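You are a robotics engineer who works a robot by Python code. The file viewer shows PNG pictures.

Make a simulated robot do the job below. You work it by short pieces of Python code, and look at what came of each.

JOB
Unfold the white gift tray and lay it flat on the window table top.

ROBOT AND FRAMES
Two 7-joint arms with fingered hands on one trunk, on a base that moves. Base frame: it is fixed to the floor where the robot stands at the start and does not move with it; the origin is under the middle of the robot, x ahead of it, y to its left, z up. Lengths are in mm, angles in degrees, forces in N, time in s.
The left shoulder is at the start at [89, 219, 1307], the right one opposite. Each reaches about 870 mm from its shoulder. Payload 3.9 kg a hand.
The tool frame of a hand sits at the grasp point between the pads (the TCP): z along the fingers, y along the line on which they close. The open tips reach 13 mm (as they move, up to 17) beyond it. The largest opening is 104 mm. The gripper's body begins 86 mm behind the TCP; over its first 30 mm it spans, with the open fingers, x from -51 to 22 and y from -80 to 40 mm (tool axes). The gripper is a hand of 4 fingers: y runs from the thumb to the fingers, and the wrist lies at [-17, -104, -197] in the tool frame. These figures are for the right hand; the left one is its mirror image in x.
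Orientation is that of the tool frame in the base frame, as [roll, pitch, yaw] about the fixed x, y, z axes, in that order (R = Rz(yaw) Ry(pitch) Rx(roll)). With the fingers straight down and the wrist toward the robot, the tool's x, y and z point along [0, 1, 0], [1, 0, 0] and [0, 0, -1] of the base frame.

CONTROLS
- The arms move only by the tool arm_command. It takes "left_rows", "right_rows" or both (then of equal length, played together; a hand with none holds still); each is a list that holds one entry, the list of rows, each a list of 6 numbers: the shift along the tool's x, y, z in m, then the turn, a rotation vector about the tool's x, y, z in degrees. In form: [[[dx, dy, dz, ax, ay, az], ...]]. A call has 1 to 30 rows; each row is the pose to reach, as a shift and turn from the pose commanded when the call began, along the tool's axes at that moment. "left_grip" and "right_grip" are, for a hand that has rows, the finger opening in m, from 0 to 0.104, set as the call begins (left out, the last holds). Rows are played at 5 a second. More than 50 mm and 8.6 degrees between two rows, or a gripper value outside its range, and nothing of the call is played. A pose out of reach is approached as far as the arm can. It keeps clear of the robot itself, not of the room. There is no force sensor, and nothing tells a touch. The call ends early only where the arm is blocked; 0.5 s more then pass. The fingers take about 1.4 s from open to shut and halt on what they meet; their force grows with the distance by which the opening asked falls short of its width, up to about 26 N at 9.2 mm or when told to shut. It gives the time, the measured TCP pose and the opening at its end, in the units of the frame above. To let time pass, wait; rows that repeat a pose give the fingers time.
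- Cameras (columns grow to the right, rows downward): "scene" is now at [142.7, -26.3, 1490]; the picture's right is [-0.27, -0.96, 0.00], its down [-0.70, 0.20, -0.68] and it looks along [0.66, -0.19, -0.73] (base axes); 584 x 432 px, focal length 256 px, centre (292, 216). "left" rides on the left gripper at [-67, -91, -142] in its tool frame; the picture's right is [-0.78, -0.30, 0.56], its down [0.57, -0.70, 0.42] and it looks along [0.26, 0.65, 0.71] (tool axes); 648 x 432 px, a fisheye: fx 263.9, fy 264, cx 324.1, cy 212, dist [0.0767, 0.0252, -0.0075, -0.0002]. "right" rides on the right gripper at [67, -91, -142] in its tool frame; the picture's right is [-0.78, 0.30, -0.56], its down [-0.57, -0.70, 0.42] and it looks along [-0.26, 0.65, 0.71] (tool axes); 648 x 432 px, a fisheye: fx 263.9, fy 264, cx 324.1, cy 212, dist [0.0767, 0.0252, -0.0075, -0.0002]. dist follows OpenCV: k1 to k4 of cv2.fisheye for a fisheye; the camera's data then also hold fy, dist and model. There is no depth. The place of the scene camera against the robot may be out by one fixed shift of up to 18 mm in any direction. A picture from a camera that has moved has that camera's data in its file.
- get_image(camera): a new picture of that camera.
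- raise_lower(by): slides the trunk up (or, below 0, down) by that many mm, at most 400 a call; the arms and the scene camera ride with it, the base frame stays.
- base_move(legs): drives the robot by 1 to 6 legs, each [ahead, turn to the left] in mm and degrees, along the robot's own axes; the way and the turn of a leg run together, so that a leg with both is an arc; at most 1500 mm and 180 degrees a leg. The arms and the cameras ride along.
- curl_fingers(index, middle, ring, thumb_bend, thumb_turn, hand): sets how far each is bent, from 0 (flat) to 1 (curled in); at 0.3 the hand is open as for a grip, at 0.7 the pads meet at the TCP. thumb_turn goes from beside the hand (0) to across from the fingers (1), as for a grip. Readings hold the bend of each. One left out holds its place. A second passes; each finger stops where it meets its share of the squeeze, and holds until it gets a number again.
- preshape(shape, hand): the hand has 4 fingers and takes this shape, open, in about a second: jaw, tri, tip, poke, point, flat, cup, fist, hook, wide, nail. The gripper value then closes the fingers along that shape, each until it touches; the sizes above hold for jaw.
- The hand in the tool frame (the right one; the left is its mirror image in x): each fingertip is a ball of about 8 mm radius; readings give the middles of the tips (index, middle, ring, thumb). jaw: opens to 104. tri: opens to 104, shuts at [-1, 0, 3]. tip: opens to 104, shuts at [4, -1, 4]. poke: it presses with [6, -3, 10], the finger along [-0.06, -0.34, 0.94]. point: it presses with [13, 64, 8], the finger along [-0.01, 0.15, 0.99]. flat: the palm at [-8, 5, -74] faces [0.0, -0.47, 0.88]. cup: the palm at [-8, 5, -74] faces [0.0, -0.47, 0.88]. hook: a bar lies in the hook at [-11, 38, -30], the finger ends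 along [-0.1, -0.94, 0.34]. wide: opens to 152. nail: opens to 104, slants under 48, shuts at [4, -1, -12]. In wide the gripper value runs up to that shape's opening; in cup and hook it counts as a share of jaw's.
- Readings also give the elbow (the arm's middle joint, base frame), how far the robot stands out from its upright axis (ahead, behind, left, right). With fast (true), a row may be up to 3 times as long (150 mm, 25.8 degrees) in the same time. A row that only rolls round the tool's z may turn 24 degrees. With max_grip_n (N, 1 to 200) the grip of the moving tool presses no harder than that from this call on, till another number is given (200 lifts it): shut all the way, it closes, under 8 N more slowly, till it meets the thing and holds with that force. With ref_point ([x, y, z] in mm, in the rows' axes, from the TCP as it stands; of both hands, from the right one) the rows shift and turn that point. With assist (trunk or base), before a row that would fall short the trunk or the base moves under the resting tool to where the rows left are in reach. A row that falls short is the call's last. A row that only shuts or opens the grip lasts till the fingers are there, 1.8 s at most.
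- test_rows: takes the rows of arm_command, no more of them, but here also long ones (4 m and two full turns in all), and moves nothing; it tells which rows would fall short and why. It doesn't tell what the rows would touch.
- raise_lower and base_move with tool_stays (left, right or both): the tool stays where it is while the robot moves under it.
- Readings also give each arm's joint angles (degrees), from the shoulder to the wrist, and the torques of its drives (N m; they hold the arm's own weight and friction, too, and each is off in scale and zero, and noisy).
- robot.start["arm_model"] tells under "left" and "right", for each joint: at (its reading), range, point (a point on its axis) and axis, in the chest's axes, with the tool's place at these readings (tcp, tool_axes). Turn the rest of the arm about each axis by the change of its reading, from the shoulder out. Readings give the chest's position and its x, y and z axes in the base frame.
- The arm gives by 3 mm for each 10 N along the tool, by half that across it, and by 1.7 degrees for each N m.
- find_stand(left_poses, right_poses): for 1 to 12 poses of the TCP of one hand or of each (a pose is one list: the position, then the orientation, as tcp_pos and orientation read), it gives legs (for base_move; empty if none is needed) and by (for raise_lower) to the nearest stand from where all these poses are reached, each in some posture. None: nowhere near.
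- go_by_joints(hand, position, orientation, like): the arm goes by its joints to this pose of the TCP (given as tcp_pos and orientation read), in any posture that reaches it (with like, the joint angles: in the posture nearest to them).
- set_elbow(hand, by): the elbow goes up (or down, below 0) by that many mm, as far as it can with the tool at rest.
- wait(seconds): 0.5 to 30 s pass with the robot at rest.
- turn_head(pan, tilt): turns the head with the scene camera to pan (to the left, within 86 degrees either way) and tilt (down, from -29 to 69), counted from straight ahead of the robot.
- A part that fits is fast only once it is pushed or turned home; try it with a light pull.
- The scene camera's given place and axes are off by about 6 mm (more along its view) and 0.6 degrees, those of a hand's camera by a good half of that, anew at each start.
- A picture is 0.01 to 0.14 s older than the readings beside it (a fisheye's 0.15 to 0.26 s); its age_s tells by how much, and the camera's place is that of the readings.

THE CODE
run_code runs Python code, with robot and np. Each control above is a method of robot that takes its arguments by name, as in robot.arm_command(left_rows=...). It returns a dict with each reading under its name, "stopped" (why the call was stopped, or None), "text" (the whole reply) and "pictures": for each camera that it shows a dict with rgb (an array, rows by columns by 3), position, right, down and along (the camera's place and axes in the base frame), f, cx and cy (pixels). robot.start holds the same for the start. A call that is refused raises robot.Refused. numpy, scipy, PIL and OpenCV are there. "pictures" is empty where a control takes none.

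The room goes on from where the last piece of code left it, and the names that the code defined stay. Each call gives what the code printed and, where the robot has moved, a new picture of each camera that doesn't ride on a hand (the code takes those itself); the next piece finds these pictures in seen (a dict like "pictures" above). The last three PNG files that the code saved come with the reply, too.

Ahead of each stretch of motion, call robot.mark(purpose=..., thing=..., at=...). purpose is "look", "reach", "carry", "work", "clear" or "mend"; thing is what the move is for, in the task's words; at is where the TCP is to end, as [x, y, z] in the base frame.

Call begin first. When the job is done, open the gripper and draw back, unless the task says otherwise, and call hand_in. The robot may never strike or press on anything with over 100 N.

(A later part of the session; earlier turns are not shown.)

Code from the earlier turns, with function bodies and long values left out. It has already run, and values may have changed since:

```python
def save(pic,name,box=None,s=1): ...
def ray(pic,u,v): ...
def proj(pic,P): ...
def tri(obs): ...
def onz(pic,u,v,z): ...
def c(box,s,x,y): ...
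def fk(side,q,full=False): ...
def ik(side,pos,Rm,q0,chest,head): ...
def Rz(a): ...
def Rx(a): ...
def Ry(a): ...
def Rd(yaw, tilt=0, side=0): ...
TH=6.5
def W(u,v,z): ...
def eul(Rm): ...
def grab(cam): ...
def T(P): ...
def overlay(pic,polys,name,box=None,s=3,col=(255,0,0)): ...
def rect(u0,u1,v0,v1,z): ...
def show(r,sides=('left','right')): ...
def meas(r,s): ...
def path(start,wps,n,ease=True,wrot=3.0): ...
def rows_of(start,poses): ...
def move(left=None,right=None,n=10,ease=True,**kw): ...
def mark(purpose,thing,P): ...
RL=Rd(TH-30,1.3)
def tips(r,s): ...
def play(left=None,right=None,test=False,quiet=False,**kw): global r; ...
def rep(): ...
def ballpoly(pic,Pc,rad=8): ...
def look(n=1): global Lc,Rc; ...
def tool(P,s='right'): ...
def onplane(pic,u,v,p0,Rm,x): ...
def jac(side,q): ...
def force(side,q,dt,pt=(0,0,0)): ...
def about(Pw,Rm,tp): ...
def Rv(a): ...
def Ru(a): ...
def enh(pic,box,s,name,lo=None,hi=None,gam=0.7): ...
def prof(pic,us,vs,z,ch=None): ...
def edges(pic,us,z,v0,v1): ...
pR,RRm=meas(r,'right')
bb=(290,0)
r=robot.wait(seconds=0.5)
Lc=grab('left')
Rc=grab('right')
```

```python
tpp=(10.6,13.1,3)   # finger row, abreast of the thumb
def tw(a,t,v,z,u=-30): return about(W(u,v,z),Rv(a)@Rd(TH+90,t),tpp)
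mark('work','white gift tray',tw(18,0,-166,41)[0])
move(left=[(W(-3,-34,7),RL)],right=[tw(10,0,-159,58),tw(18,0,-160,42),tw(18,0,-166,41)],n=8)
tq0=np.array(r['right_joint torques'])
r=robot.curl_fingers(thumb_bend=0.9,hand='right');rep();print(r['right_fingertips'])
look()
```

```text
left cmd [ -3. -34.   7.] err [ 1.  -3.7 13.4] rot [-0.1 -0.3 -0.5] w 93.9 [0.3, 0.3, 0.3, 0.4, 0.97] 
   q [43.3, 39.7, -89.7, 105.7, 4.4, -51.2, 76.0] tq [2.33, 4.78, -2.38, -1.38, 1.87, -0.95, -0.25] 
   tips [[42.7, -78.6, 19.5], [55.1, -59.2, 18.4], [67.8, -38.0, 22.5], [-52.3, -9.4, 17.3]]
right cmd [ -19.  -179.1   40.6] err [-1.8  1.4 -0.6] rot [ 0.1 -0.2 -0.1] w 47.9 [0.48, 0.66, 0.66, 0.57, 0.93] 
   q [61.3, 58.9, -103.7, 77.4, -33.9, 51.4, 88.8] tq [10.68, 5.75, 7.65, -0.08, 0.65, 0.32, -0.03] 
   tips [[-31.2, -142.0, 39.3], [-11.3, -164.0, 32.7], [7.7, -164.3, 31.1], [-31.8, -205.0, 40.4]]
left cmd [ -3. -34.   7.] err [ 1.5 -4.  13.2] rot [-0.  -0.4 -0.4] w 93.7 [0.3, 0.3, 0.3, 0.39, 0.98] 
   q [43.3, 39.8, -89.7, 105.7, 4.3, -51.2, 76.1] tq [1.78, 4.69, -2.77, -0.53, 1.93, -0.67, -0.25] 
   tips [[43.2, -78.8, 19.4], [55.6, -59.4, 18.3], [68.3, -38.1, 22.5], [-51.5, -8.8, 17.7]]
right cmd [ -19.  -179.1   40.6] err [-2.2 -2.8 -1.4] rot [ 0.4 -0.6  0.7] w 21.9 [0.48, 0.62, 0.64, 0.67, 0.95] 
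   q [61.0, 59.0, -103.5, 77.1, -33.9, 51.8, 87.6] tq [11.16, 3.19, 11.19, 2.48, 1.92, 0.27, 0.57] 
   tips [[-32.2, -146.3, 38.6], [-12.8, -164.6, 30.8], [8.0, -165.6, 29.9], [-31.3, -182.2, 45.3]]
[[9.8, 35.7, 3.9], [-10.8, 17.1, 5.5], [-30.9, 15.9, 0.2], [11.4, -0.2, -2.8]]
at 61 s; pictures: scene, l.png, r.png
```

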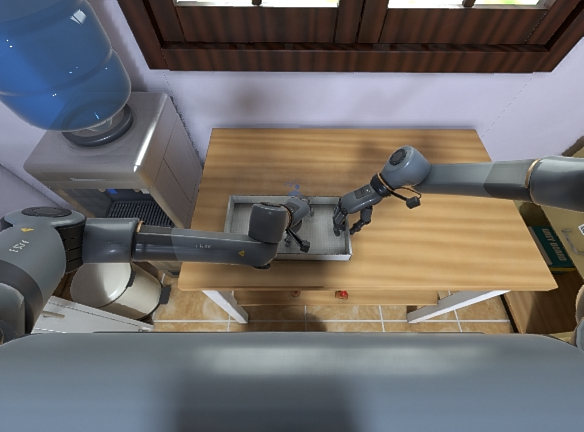

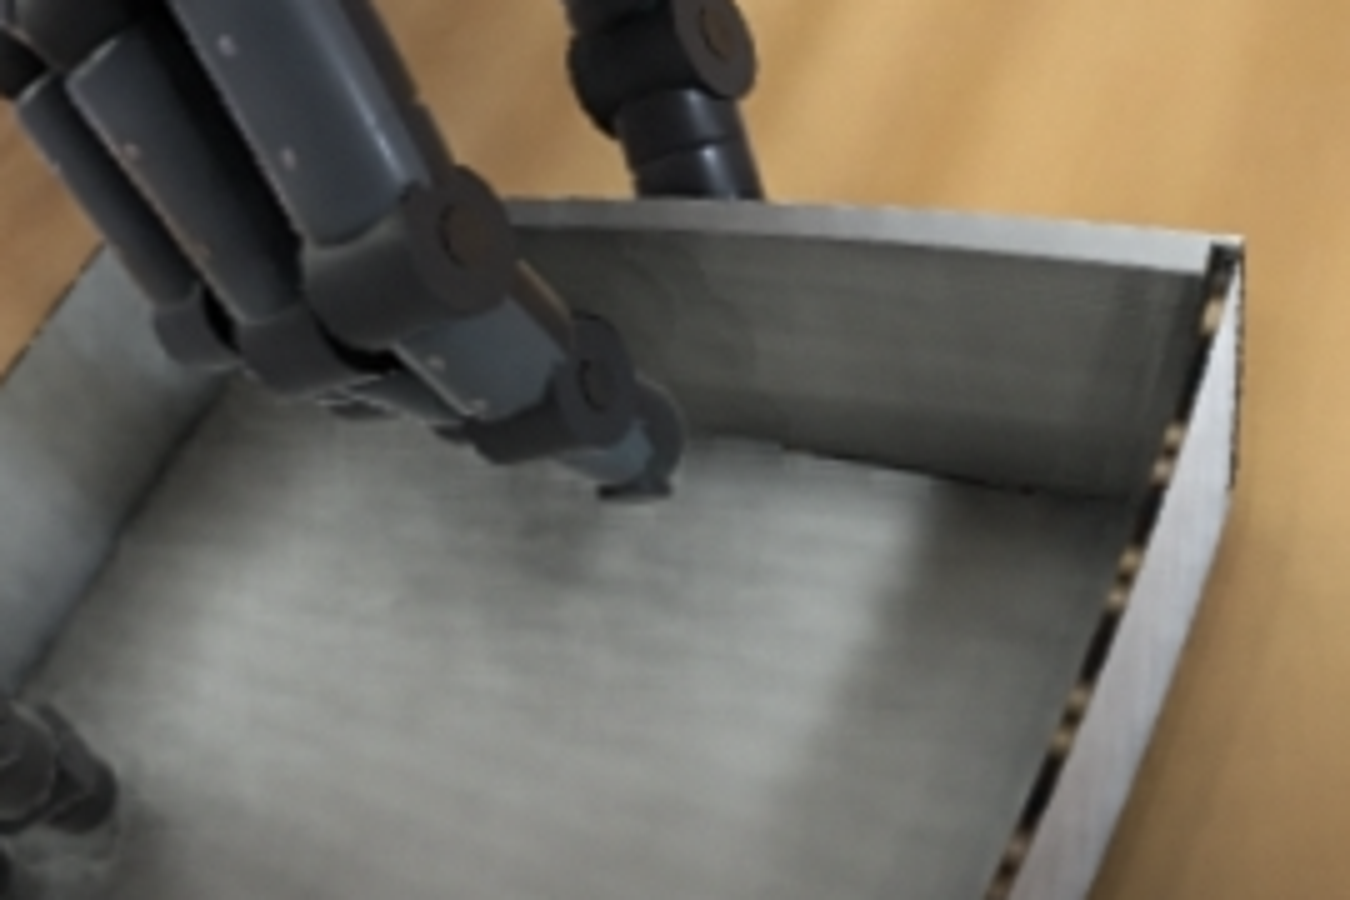

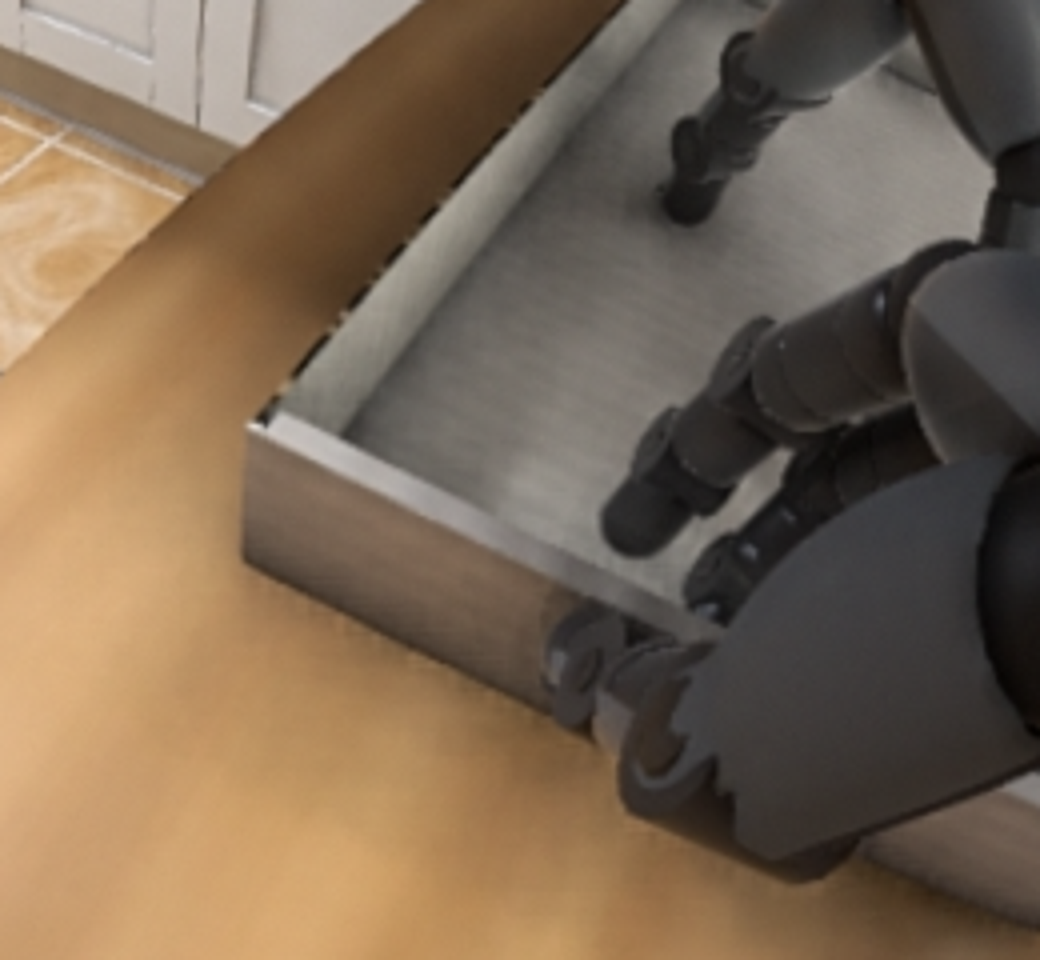

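```python
mark('work','white gift tray',tw(-6,10,-173,41)[0])
move(right=[tw(17,0,-172,41),tw(6,5,-173,41.5),tw(-6,10,-173,42)],n=11)
print(r['right_fingertips'])
look()
def strip(pic):
    o=[]
    for us in (np.arange(-88,-68,1.),np.arange(-68,-48,1.)):
        a,b=edges(pic,us,49,-190,-155);f,_=edges(pic,np.arange(-40,-30,1.),5,-182,-155)
        print(round(a,2),round(b,2),'width',round(b-a,2),'foot',round(f,2))
strip(Lc)
```

```text
left cmd [ -3. -34.   7.] err [ 0.7 -4.3 13.3] rot [-0.3 -0.5 -0.6] w 93.7 [0.3, 0.3, 0.3, 0.4, 0.98] 
   q [43.1, 39.8, -89.7, 105.9, 3.9, -51.2, 76.2] tq [2.49, 5.65, -1.7, -1.92, 1.76, -1.03, -0.28] 
   tips [[42.2, -79.3, 19.8], [53.3, -59.0, 18.6], [67.4, -38.7, 22.7], [-53.4, -8.4, 17.3]]
right cmd [ -19.5 -186.4   43.8] err [-0.9 -0.3 -4.7] rot [-0.3  0.5  0.8] w 17.4 [0.48, 0.58, 0.59, 0.76, 0.94] 
   q [44.2, 71.4, -89.5, 93.0, -30.0, 33.6, 61.9] tq [11.12, 7.16, 14.64, 6.46, 1.93, 0.76, 0.38] 
   tips [[-30.9, -151.0, 40.3], [-9.7, -163.6, 36.3], [10.2, -166.7, 42.4], [-33.6, -182.6, 44.6]]
[[9.8, 35.7, 3.9], [-10.8, 21.9, 7.7], [-31.1, 19.3, 3.0], [12.5, 5.3, -5.9]]
-173.4 -167.2 width 6.2 foot -169.7
-174.2 -167.9 width 6.3 foot -169.7
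at 64 s; pictures: scene, l.png, r.png
```

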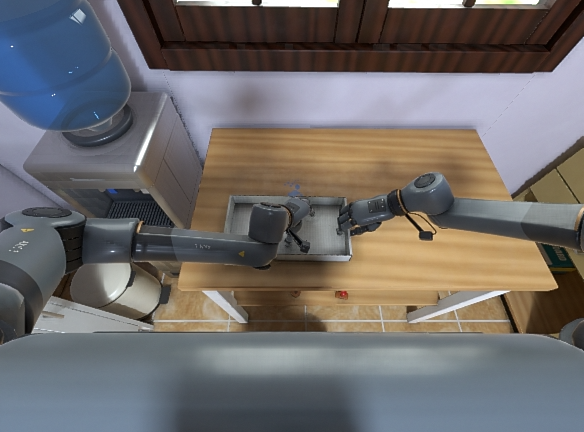

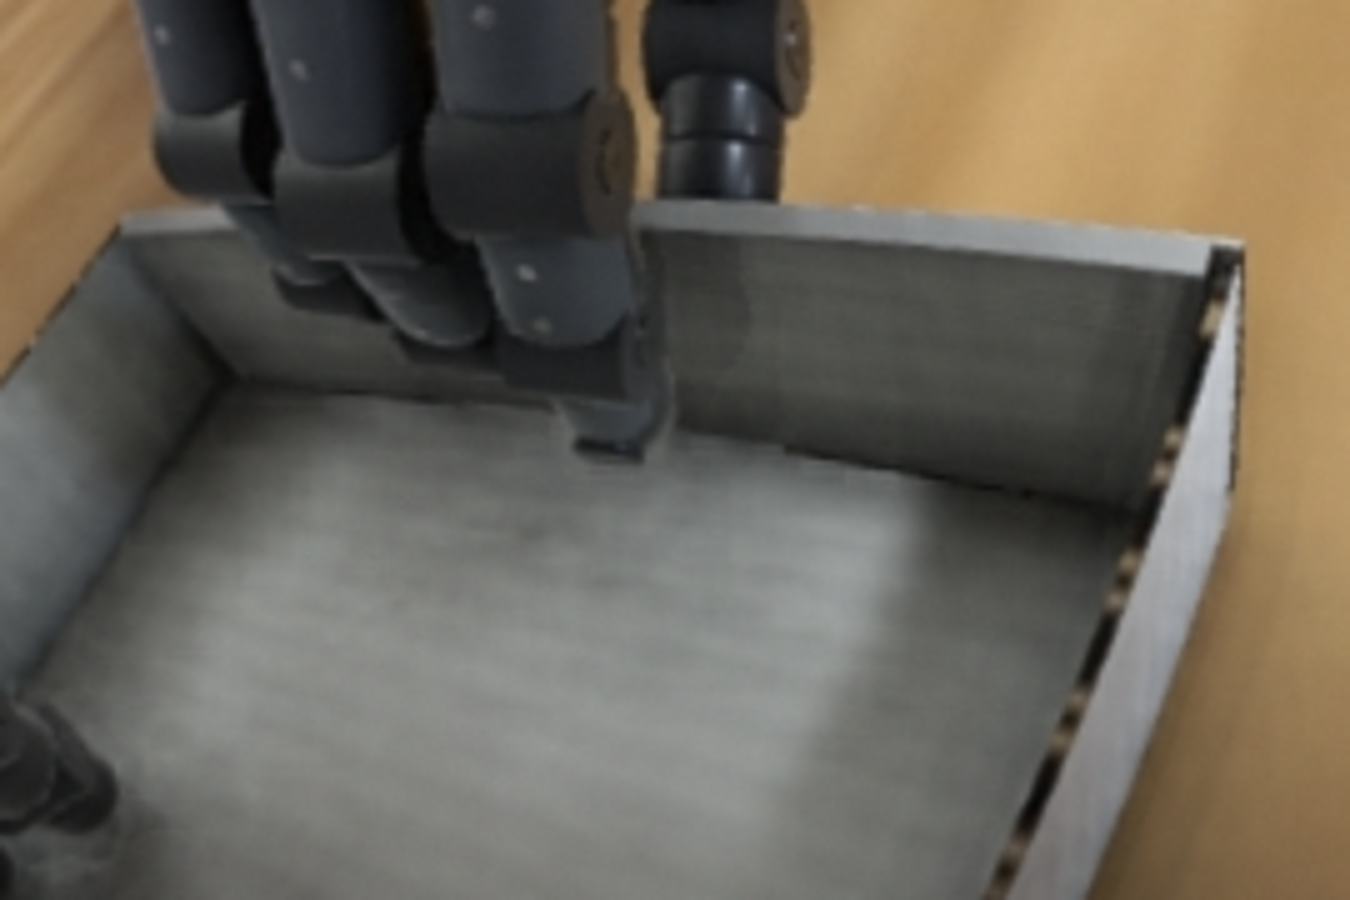

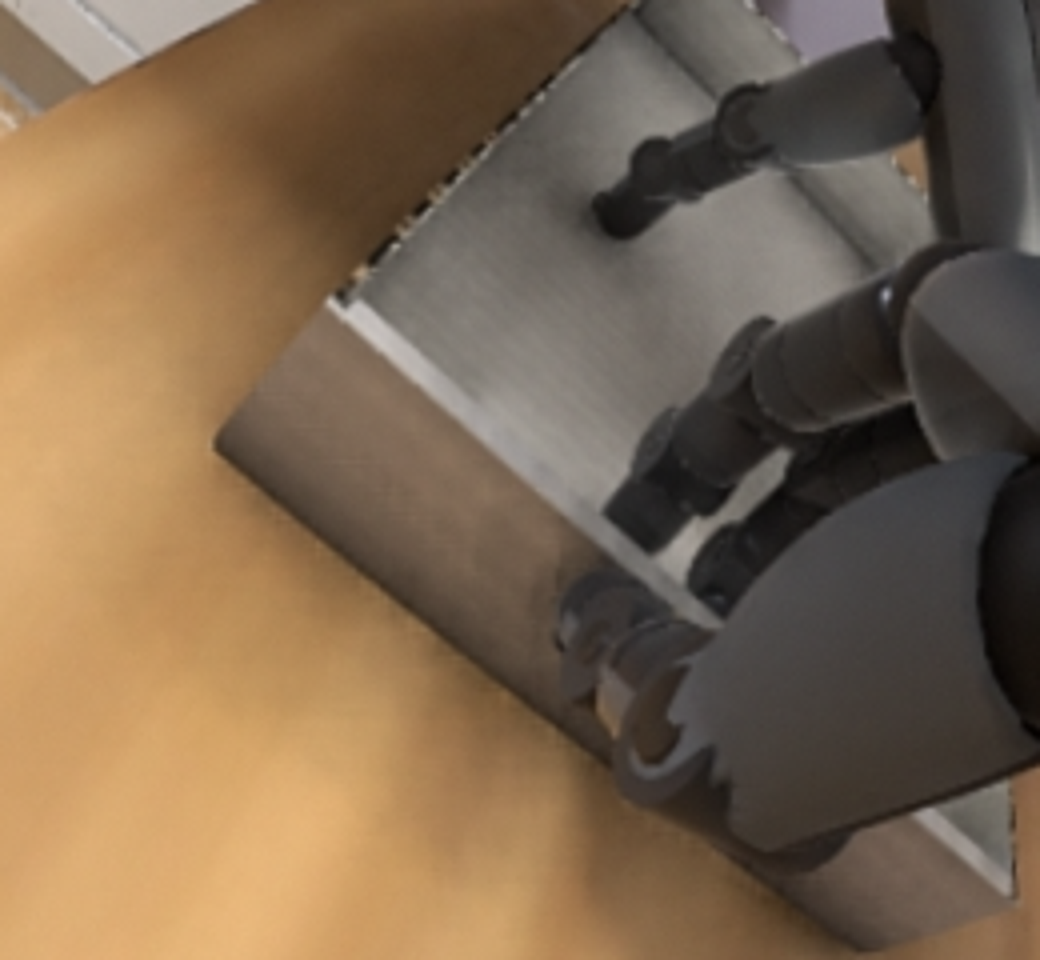

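```python
mark('work','white gift tray',W(-15,-195,51))
r=robot.curl_fingers(index=0.65,thumb_bend=0.45,thumb_turn=0.98,hand='right');rep();print(r['right_fingertips'])
tpm=(-11.4,13.1,4)
def rim(v,z=47,a=4,t=5): return about(W(-6,v,z),Rv(a)@Rd(TH+90,t),tpm)
move(right=[rim(-162,44),rim(-163,46.5)],n=4)
tq0=np.array(r['right_joint torques']);tl0=np.array(r['left_joint torques'])
move(left=[(W(-3,-31,5),RL)],right=[rim(-177,48)],n=6)
print(force('right',r['right_joint angles'],np.array(r['right_joint torques'])-tq0,tpm),r['right_fingertips'])
look();strip(Lc)
```

```text
left cmd [ -3. -34.   7.] err [-0.3 -3.9 13.1] rot [-0.2 -0.3 -0.7] w 94.0 [0.3, 0.3, 0.3, 0.4, 0.98] 
   q [43.3, 39.6, -89.7, 105.7, 4.5, -51.1, 75.9] tq [3.02, 5.26, -1.96, -2.1, 1.8, -1.22, -0.29] 
   tips [[41.2, -79.0, 19.4], [53.7, -58.7, 18.0], [66.5, -38.4, 22.3], [-53.8, -9.2, 17.4]]
right cmd [ -19.5 -186.4   43.8] err [0.  3.8 1.2] rot [ 0.2 -0.  -0.2] w 35.1 [0.62, 0.58, 0.6, 0.5, 1.0] 
   q [43.3, 72.0, -88.5, 94.2, -29.2, 32.5, 61.4] tq [7.35, 8.7, 7.29, 0.04, 0.2, -0.1, -0.07] 
   tips [[-27.2, -165.1, 42.3], [-8.3, -159.8, 42.4], [11.6, -163.9, 49.3], [-13.9, -213.4, 40.5]]
[[8.0, 16.9, 4.9], [-10.8, 21.9, 7.7], [-31.3, 18.8, 2.3], [-5.2, -31.1, -0.4]]
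left cmd [ -3. -34.   7.] err [-0.  -4.  13.2] rot [-0.3 -0.5 -0.7] w 94.7 [0.3, 0.3, 0.3, 0.38, 0.98] 
   q [43.2, 39.7, -89.7, 105.7, 4.2, -51.1, 76.0] tq [3.04, 4.83, -2.2, -1.62, 1.74, -1.15, -0.3] 
   tips [[41.5, -79.1, 19.7], [54.0, -58.8, 18.3], [66.8, -38.5, 22.6], [-53.5, -9.3, 17.3]]
right cmd [ -17.2 -176.4   50.1] err [0.5 0.4 0.1] rot [0.1 0.  0.2] w 29.8 [0.67, 0.58, 0.59, 0.5, 1.0] 
   q [55.3, 67.7, -97.5, 89.1, -34.3, 39.0, 78.3] tq [9.23, 7.09, 8.12, 0.2, 0.49, 0.15, -0.05] 
   tips [[-24.3, -163.6, 47.0], [-6.3, -153.4, 43.7], [14.2, -155.4, 46.7], [-11.5, -206.9, 47.5]]
left cmd [ -3. -31.   5.] err [ 1.3 -5.8 14.5] rot [-0.5 -0.4 -0.6] w 94.1 [0.3, 0.3, 0.3, 0.4, 0.97] 
   q [43.2, 39.7, -89.6, 105.5, 4.3, -50.7, 75.9] tq [1.23, 6.92, -3.09, -4.43, 2.29, -1.9, -0.47] 
   tips [[42.9, -77.9, 19.0], [55.4, -57.6, 17.5], [68.1, -37.2, 21.8], [-52.8, -8.3, 16.4]]
right cmd [ -17.2 -190.4   51.6] err [-0.   4.1  0.8] rot [ 0.1 -0.3  0.1] w 38.4 [0.59, 0.57, 0.58, 0.5, 1.0] 
   q [54.6, 69.2, -96.8, 89.4, -33.7, 39.7, 76.8] tq [7.64, 10.67, 5.33, -2.37, -0.25, 0.62, -0.1] 
   tips [[-26.4, -165.9, 49.4], [-7.3, -164.7, 45.3], [13.2, -165.2, 49.8], [-12.1, -217.3, 49.7]]
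(array([-2.2, -7.5, -0.5]), array([0.7])) [[9.0, 20.0, 5.4], [-10.4, 20.9, 8.3], [-30.5, 20.9, 2.5], [-5.2, -31.1, -0.4]]
-174.5 -168.4 width 6.1 foot -170.4
-175.1 -169.1 width 6.0 foot -170.4
at 70 s; pictures: scene, l.png, r.png
```

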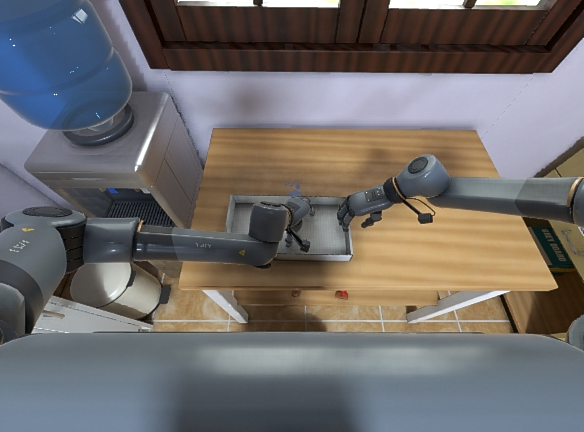

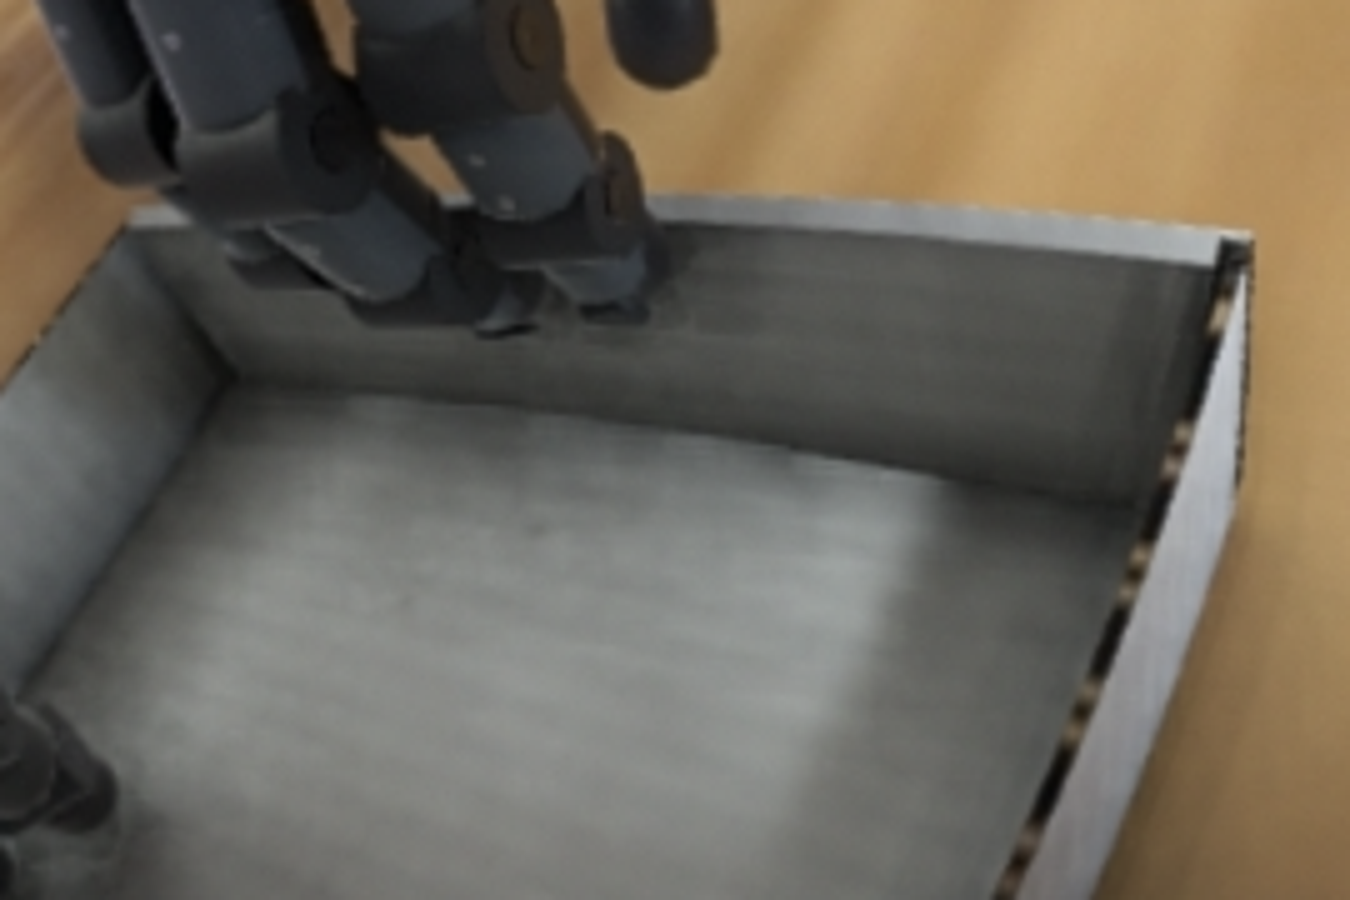

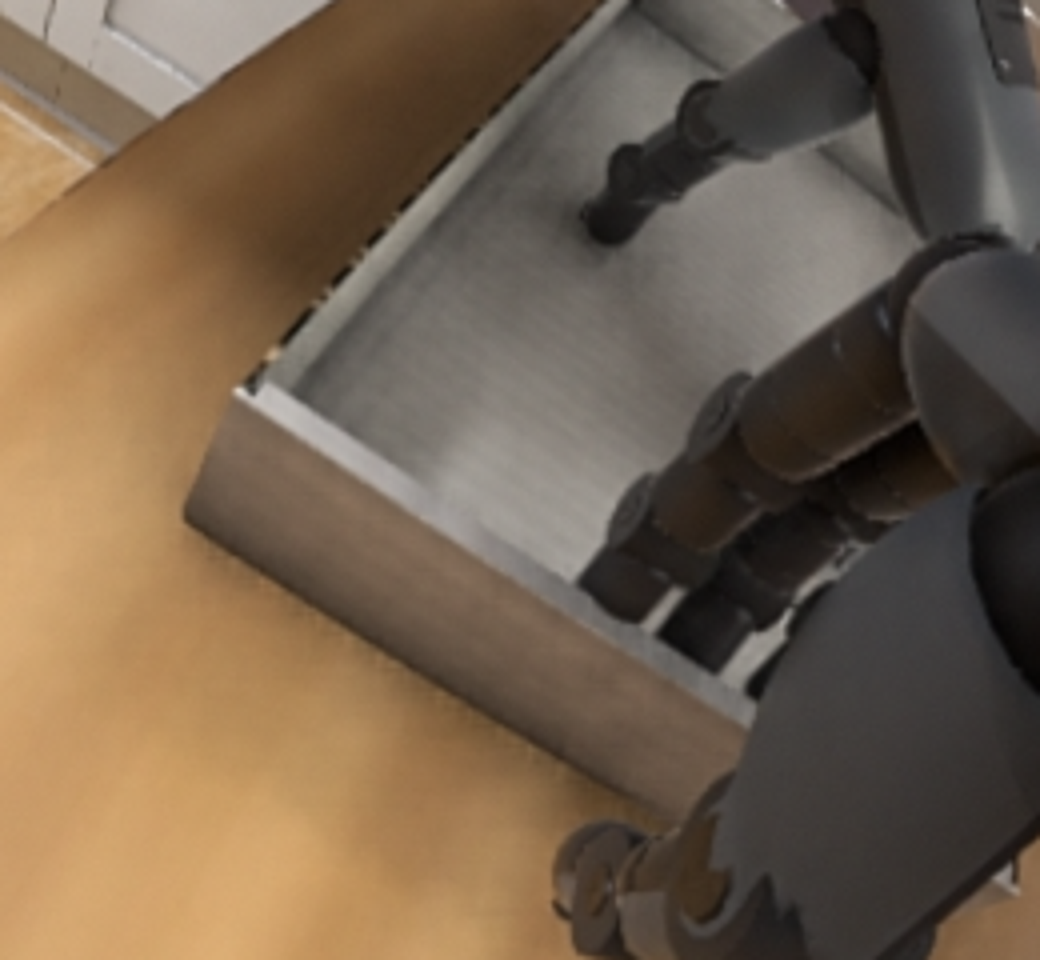

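```python
mark('work','white gift tray',rim(-188,49)[0])
move(left=[(W(-3,-27,4),RL)],right=[rim(-186,48.5)],n=6)
print(force('right',r['right_joint angles'],np.array(r['right_joint torques'])-tq0,tpm),r['right_fingertips'])
look();strip(Lc)
```

```text
left cmd [ -3. -27.   4.] err [-0.3 -7.9 16.7] rot [-0.4  0.3 -0.2] w 93.4 [0.3, 0.29, 0.3, 0.4, 0.96] 
   q [43.1, 40.0, -89.4, 106.0, 5.0, -51.1, 76.0] tq [0.77, 8.94, -3.79, -4.65, 1.98, -2.45, -0.91] 
   tips [[41.6, -75.6, 19.7], [55.8, -56.3, 19.4], [66.5, -34.7, 22.2], [-53.9, -8.3, 18.3]]
right cmd [ -17.2 -199.4   52.1] err [0.9 8.4 1.8] rot [ 0.4 -0.1  0.3] w 42.5 [0.55, 0.54, 0.56, 0.5, 1.0] 
   q [54.2, 69.7, -96.5, 89.2, -33.3, 40.6, 76.0] tq [7.65, 14.36, 4.23, -6.67, -0.74, 0.34, -0.15] 
   tips [[-25.3, -166.0, 50.5], [-5.7, -165.5, 47.7], [14.7, -166.2, 50.2], [-11.0, -222.0, 51.0]]
(array([  0.4, -14.3,  -2.3]), array([1.6])) [[8.7, 24.6, 6.3], [-11.1, 24.8, 7.8], [-31.2, 24.4, 3.9], [-5.2, -31.1, -0.4]]
-176.4 -170.2 width 6.2 foot -171.8
-177.0 -171.0 width 6.0 foot -171.8
at 72 s; pictures: scene, l.png, r.png
```

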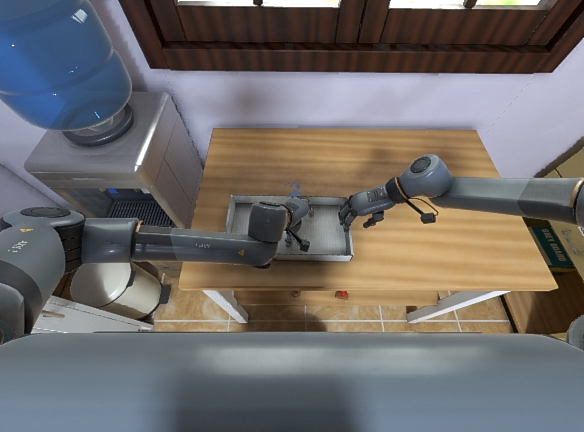

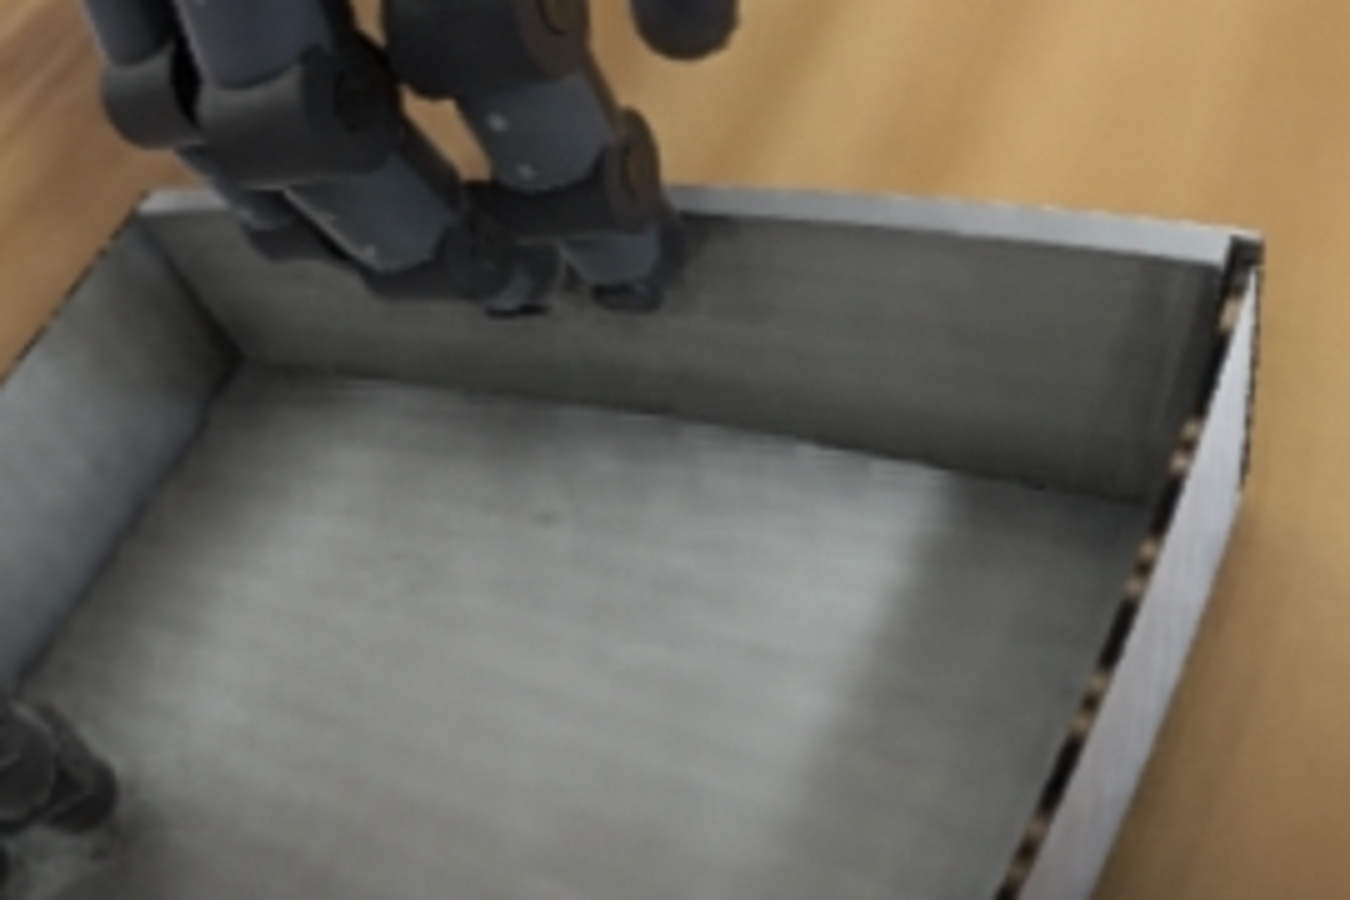

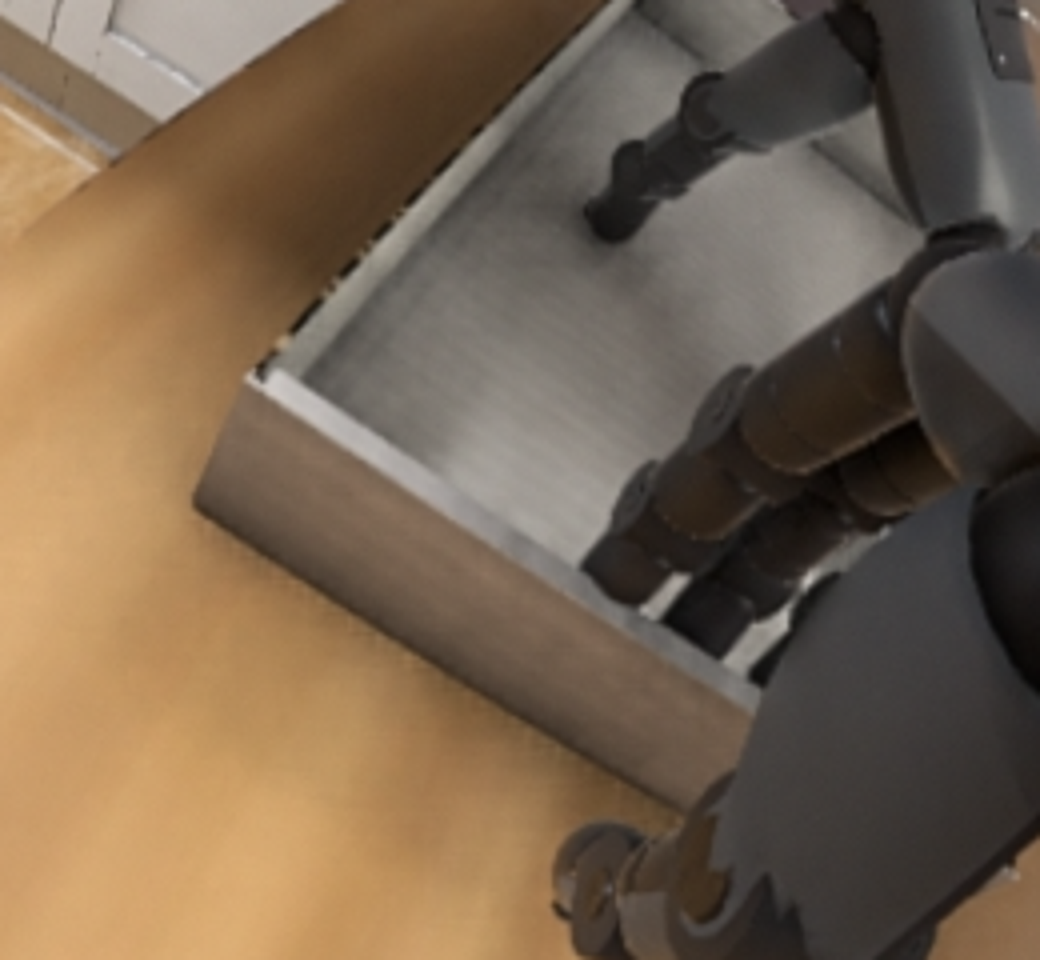

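```python
mark('work','white gift tray',W(-17,-182,38))
move(left=[(W(-3,-33,6),RL)],right=[rim(-166,47)],n=3,quiet=True)
tpg=(-11.1,20,4)
def rim2(v,z,a=4,t=5): return about(W(-6,v,z),Rv(a)@Rd(TH+90,t),tpg)
move(right=[rim2(-160,44),rim2(-161,33)],n=4,right_grip=0.024)
print(r['right_fingertips'])
look();strip(Lc);Lbase=Lc
```

```text
left cmd [ -3. -33.   6.] err [ 0.3 -3.8 14.6] rot [-0.2 -0.5  0.5] w 93.7 [0.3, 0.3, 0.3, 0.4, 0.98] 
   q [42.6, 39.4, -89.2, 105.7, 3.9, -52.0, 76.5] tq [1.24, 4.88, -3.12, -1.7, 2.04, -0.89, -0.71] 
   tips [[42.7, -77.0, 19.9], [53.7, -56.0, 19.0], [67.1, -35.9, 23.0], [-54.1, -7.3, 18.0]]
right cmd [ -16.9 -181.3   36. ] err [1.  1.4 3.2] rot [ 0.  -0.3  0.1] w 11.6 [0.81, 0.9, 0.89, 0.8, 0.13] 
   q [53.6, 66.5, -96.9, 87.1, -33.9, 39.0, 76.5] tq [9.57, 5.97, 8.46, 1.93, 0.69, 0.26, 0.02] 
   tips [[-22.8, -171.5, 71.2], [-2.5, -179.5, 82.9], [16.9, -182.5, 82.8], [-53.4, -130.9, 88.4]]
[[8.9, 11.1, -30.6], [-10.6, 4.2, -44.3], [-30.0, 1.3, -45.7], [40.4, 52.9, -42.2]]
-174.6 -168.5 width 6.1 foot -171.1
-175.5 -169.4 width 6.1 foot -171.1
at 75 s; pictures: scene, l.png, r.png
```

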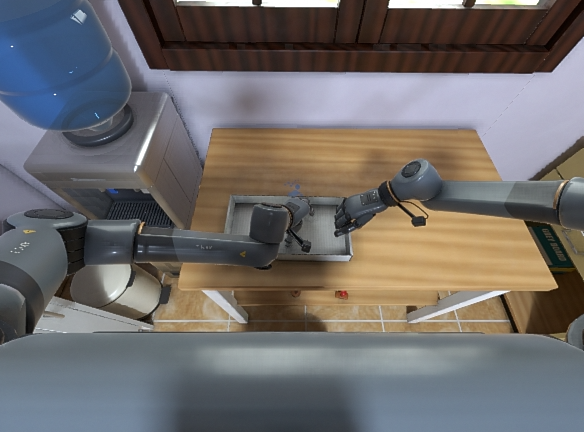

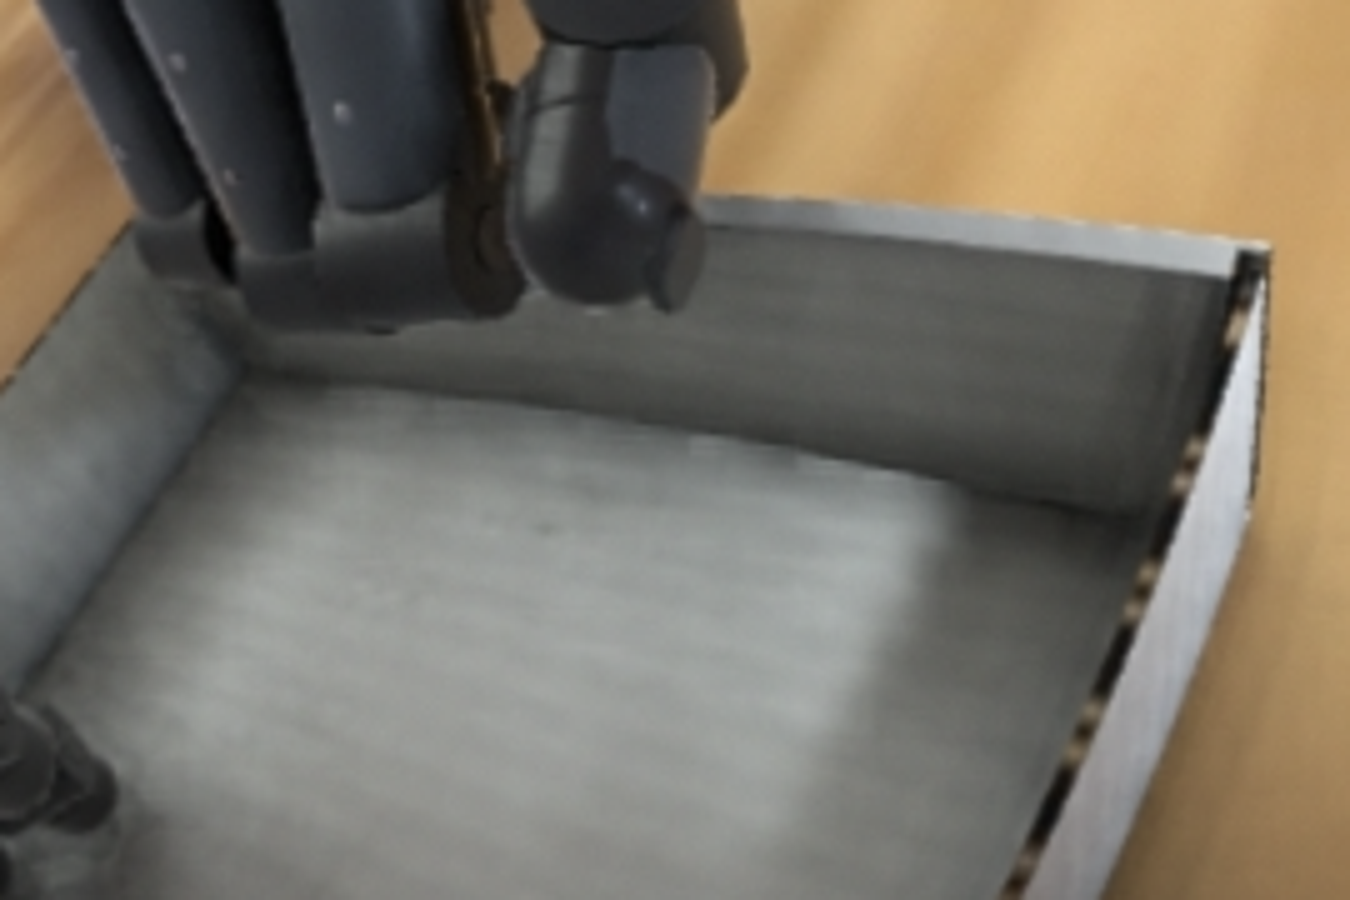

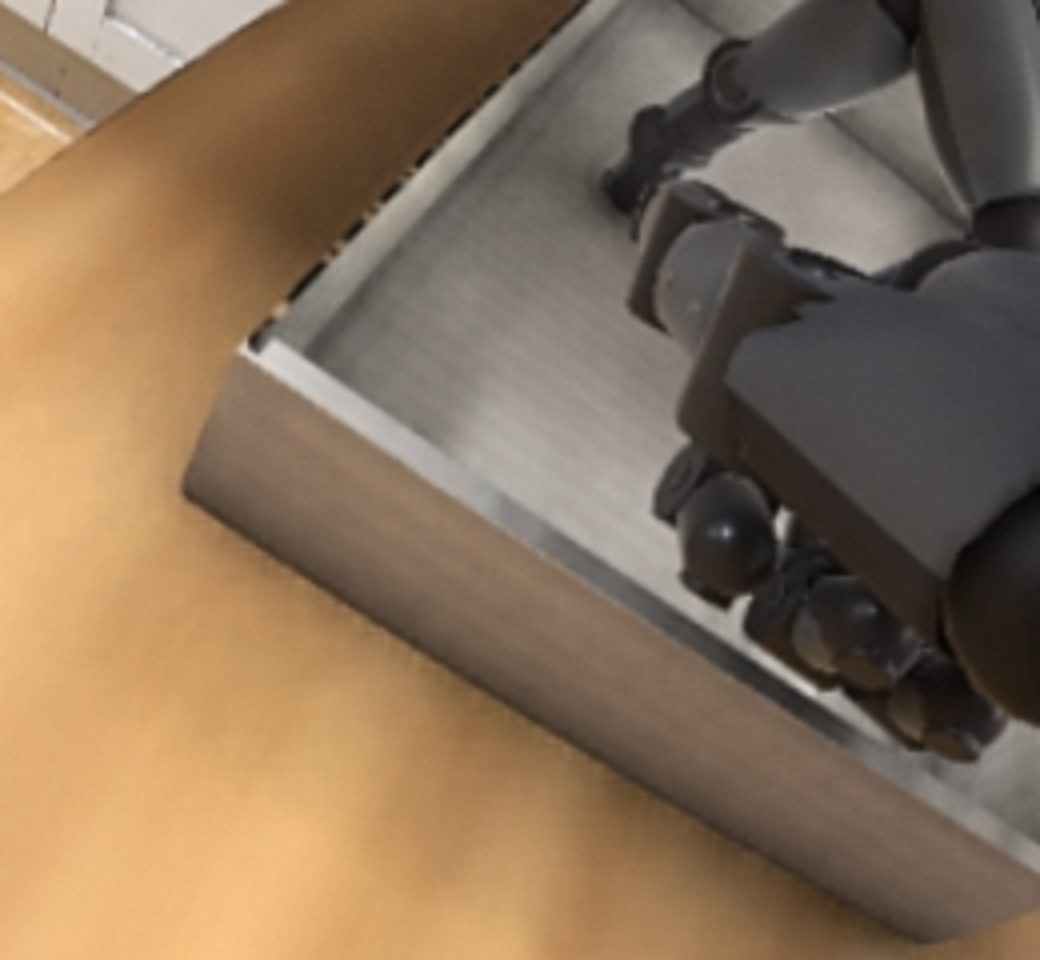

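```python
free=[([7.9,146.7,-42.2,140.0,27.7,-4.8,102.6],[4.83,6.32,4.82,-5.14,0.03,-0.05,-0.02]),([-66.2,147.0,21.3,111.1,23.6,25.4,48.4],[8.16,-1.01,5.15,-2.9,0.17,0.38,0.0]),
([59.3,75.1,-98.8,96.1,-41.4,36.3,83.1],[8.75,6.31,9.17,1.98,0.77,0.13,0.01]),([57.9,66.7,-99.6,91.1,-42.2,32.5,84.6],[9.66,5.5,8.77,2.15,0.65,0.08,-0.05]),
([47.9,67.0,-91.3,87.2,-32.7,37.7,70.7],[9.04,6.7,8.98,1.88,0.7,0.35,-0.05]),([55.0,62.0,-96.8,80.3,-33.7,47.4,82.5],[10.43,6.03,8.13,1.23,0.67,0.37,-0.01]),
([38.6,73.2,-84.9,100.7,-39.1,18.6,60.6],[7.26,6.67,8.7,4.84,0.48,0.19,0.01]),([61.4,71.4,-101.3,95.9,-41.8,33.4,85.6],[9.27,5.55,8.67,1.5,0.71,0.1,0.0]),([53.6,66.5,-96.9,87.1,-33.9,39.0,76.5],[9.57,5.97,8.46,1.93,0.69,0.26,0.02])]
def Jpt(side,q,pt):
    J=jac(side,q);rr=fk(side,q)[1]@np.array(pt,float)/1000;return J[:3]+np.cross(J[3:].T,rr).T
def Jlink(side,q,k):
    J=np.zeros((3,7));P0=fk(side,q,True)[2][k]
    for i in range(7):
        d=np.array(q,float);d[i]+=0.01;J[:,i]=(fk(side,d,True)[2][k]-P0)/1000/np.radians(0.01)
    return J
def regr(side,q):
    return np.column_stack([Jpt(side,q,p_)[2] for p_ in ((0,0,-100),(100,0,-100),(0,-100,-100),(0,0,-200))]+[Jlink(side,q,k)[2] for k in (2,3,4)]+list(np.eye(7)))
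sig=np.array([.5,.5,.5,.5,.08,.08,.04])
A=np.vstack([regr('right',q)/sig[:,None] for q,t in free]);b=np.concatenate([np.array(t)/sig for q,t in free])
gR=np.linalg.lstsq(np.vstack([A,np.c_[np.zeros((7,7)),np.diag(1/sig)]]),np.r_[b,np.zeros(7)],rcond=None)[0]
print(np.round((A@gR-b).reshape(-1,7).std(0),2))
def ext(q,t): return np.array(t)-regr('right',q)@gR
def two(q,t,pf,pt_):
    Jf=Jpt('right',q,pf);Jt=Jpt('right',q,pt_);M=np.column_stack([Jf[1],Jf[2],Jt[1],Jt[2],Jf[0]+Jt[0]])/sig[:,None]
    x=np.linalg.lstsq(M,ext(q,t)/sig,rcond=None)[0];return x,np.sqrt(np.diag(np.linalg.inv(M.T@M)))
print('fingers v,z  thumb v,z, u')
print('twist1',two([39.7,73.0,-85.8,99.9,-39.6,19.6,61.2],[8.22,4.98,10.4,7.81,1.01,0.32,0.27],(-20.4,5,1),(3.8,1,-1.5)))
print('sq2',two([61.0,59.0,-103.5,77.1,-33.9,51.8,87.6],[11.16,3.19,11.19,2.48,1.92,0.27,0.57],(-21,10,3),(11.4,6,-2.8)))
print('twist2',two([44.2,71.4,-89.5,93.0,-30.0,33.6,61.9],[11.12,7.16,14.64,6.46,1.93,0.76,0.38],(-21,14,4),(12.5,12,-5)))
def one(q,t,pf):
    M=Jpt('right',q,pf).T/sig[:,None];x=np.linalg.lstsq(M,ext(q,t)/sig,rcond=None)[0];return x,np.sqrt(np.diag(np.linalg.inv(M.T@M)))
print('drag1',one([54.2,71.6,-97.8,90.6,-39.6,35.5,77.7],[9.43,10.13,7.38,-2.75,0.16,0.09,-0.13],(12,46,-3)))
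print('drag2',one([48.1,68.3,-91.0,87.8,-32.7,38.9,70.7],[9.52,10.02,8.74,-1.39,0.56,0.31,0.03],(-11,11,3)))
print('rim1',one([54.6,69.2,-96.8,89.4,-33.7,39.7,76.8],[7.64,10.67,5.33,-2.37,-0.25,0.62,-0.1],(-5,13,5)))
print('rim2',one([54.2,69.7,-96.5,89.2,-33.3,40.6,76.0],[7.65,14.36,4.23,-6.67,-0.74,0.34,-0.15],(-8,17,5)))
```

```text
[0.4 1.  0.8 1.3 0.7 0.5 0.6]
fingers v,z  thumb v,z, u
twist1 (array([-65. ,  88.6,  65.5, -77.3,  -5.5]), array([10.6, 17.1, 10.2, 16. ,  1. ]))
sq2 (array([-18.9,   7. ,  25. ,  -4.8,  -0.8]), array([11.4, 21.2, 11.2, 19.5,  1.3]))
twist2 (array([-61.4,  67.2,  61.5, -49. ,  -5. ]), array([10.8, 13.3, 10.6, 12. ,  1.1]))
drag1 (array([ 0.2, -8.1,  2.2]), array([0.3, 0.7, 0.7]))
drag2 (array([-0.8, -7.4,  4.5]), array([0.3, 0.8, 0.8]))
rim1 (array([-2.7, -9.9,  0.7]), array([0.3, 0.7, 0.8]))
rim2 (array([ -2.3, -17.5,   1.9]), array([0.3, 0.7, 0.7]))
at 75 s; pictures: none, as the robot has not moved
```

```python
mark('mend','white gift tray',W(-17,-181,36))
move(right=[rim2(-165,62)],n=3,quiet=True)
r=robot.preshape(shape='jaw',hand='right')
move(right=[rim2(-161,61)],n=5,right_grip=0.024,quiet=True)
print(r['right_fingertips'])
move(right=[rim2(-160,50),rim2(-161,33)],n=4)
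print(r['right_fingertips'])
look();strip(Lc);Lbase=Lc
```

```text
[[8.7, 20.0, 4.2], [-11.1, 19.8, 4.3], [-31.2, 20.0, -0.3], [0.3, -20.0, 3.0]]
left cmd [ -3. -33.   6.] err [ 0.  -3.5 14.7] rot [-0.1 -0.5  0.2] w 93.0 [0.3, 0.3, 0.3, 0.4, 0.98] 
   q [42.7, 39.5, -89.3, 105.7, 4.0, -51.8, 76.2] tq [1.77, 4.5, -2.56, -1.16, 1.74, -0.43, -0.46] 
   tips [[42.2, -76.9, 20.0], [54.2, -56.3, 18.0], [66.8, -35.9, 23.1], [-53.2, -7.6, 19.2]]
right cmd [ -16.9 -181.3   36. ] err [-0.2 -0.5 -0.3] rot [ 0.1 -0.2  0.1] w 24.0 [0.61, 0.61, 0.61, 0.61, 1.0] 
   q [53.1, 66.3, -96.6, 86.8, -34.1, 39.0, 76.4] tq [9.72, 6.27, 9.12, 2.21, 0.67, 0.2, -0.04] 
   tips [[-26.0, -161.5, 33.9], [-6.2, -161.6, 32.4], [14.2, -161.8, 35.7], [-17.7, -201.4, 31.0]]
[[8.7, 20.0, 4.2], [-11.1, 19.8, 4.3], [-31.2, 20.0, -0.3], [0.3, -20.0, 3.0]]
-175.9 -169.8 width 6.1 foot -171.5
-176.6 -170.6 width 6.0 foot -171.5
at 82 s; pictures: scene, l.png, r.png
```

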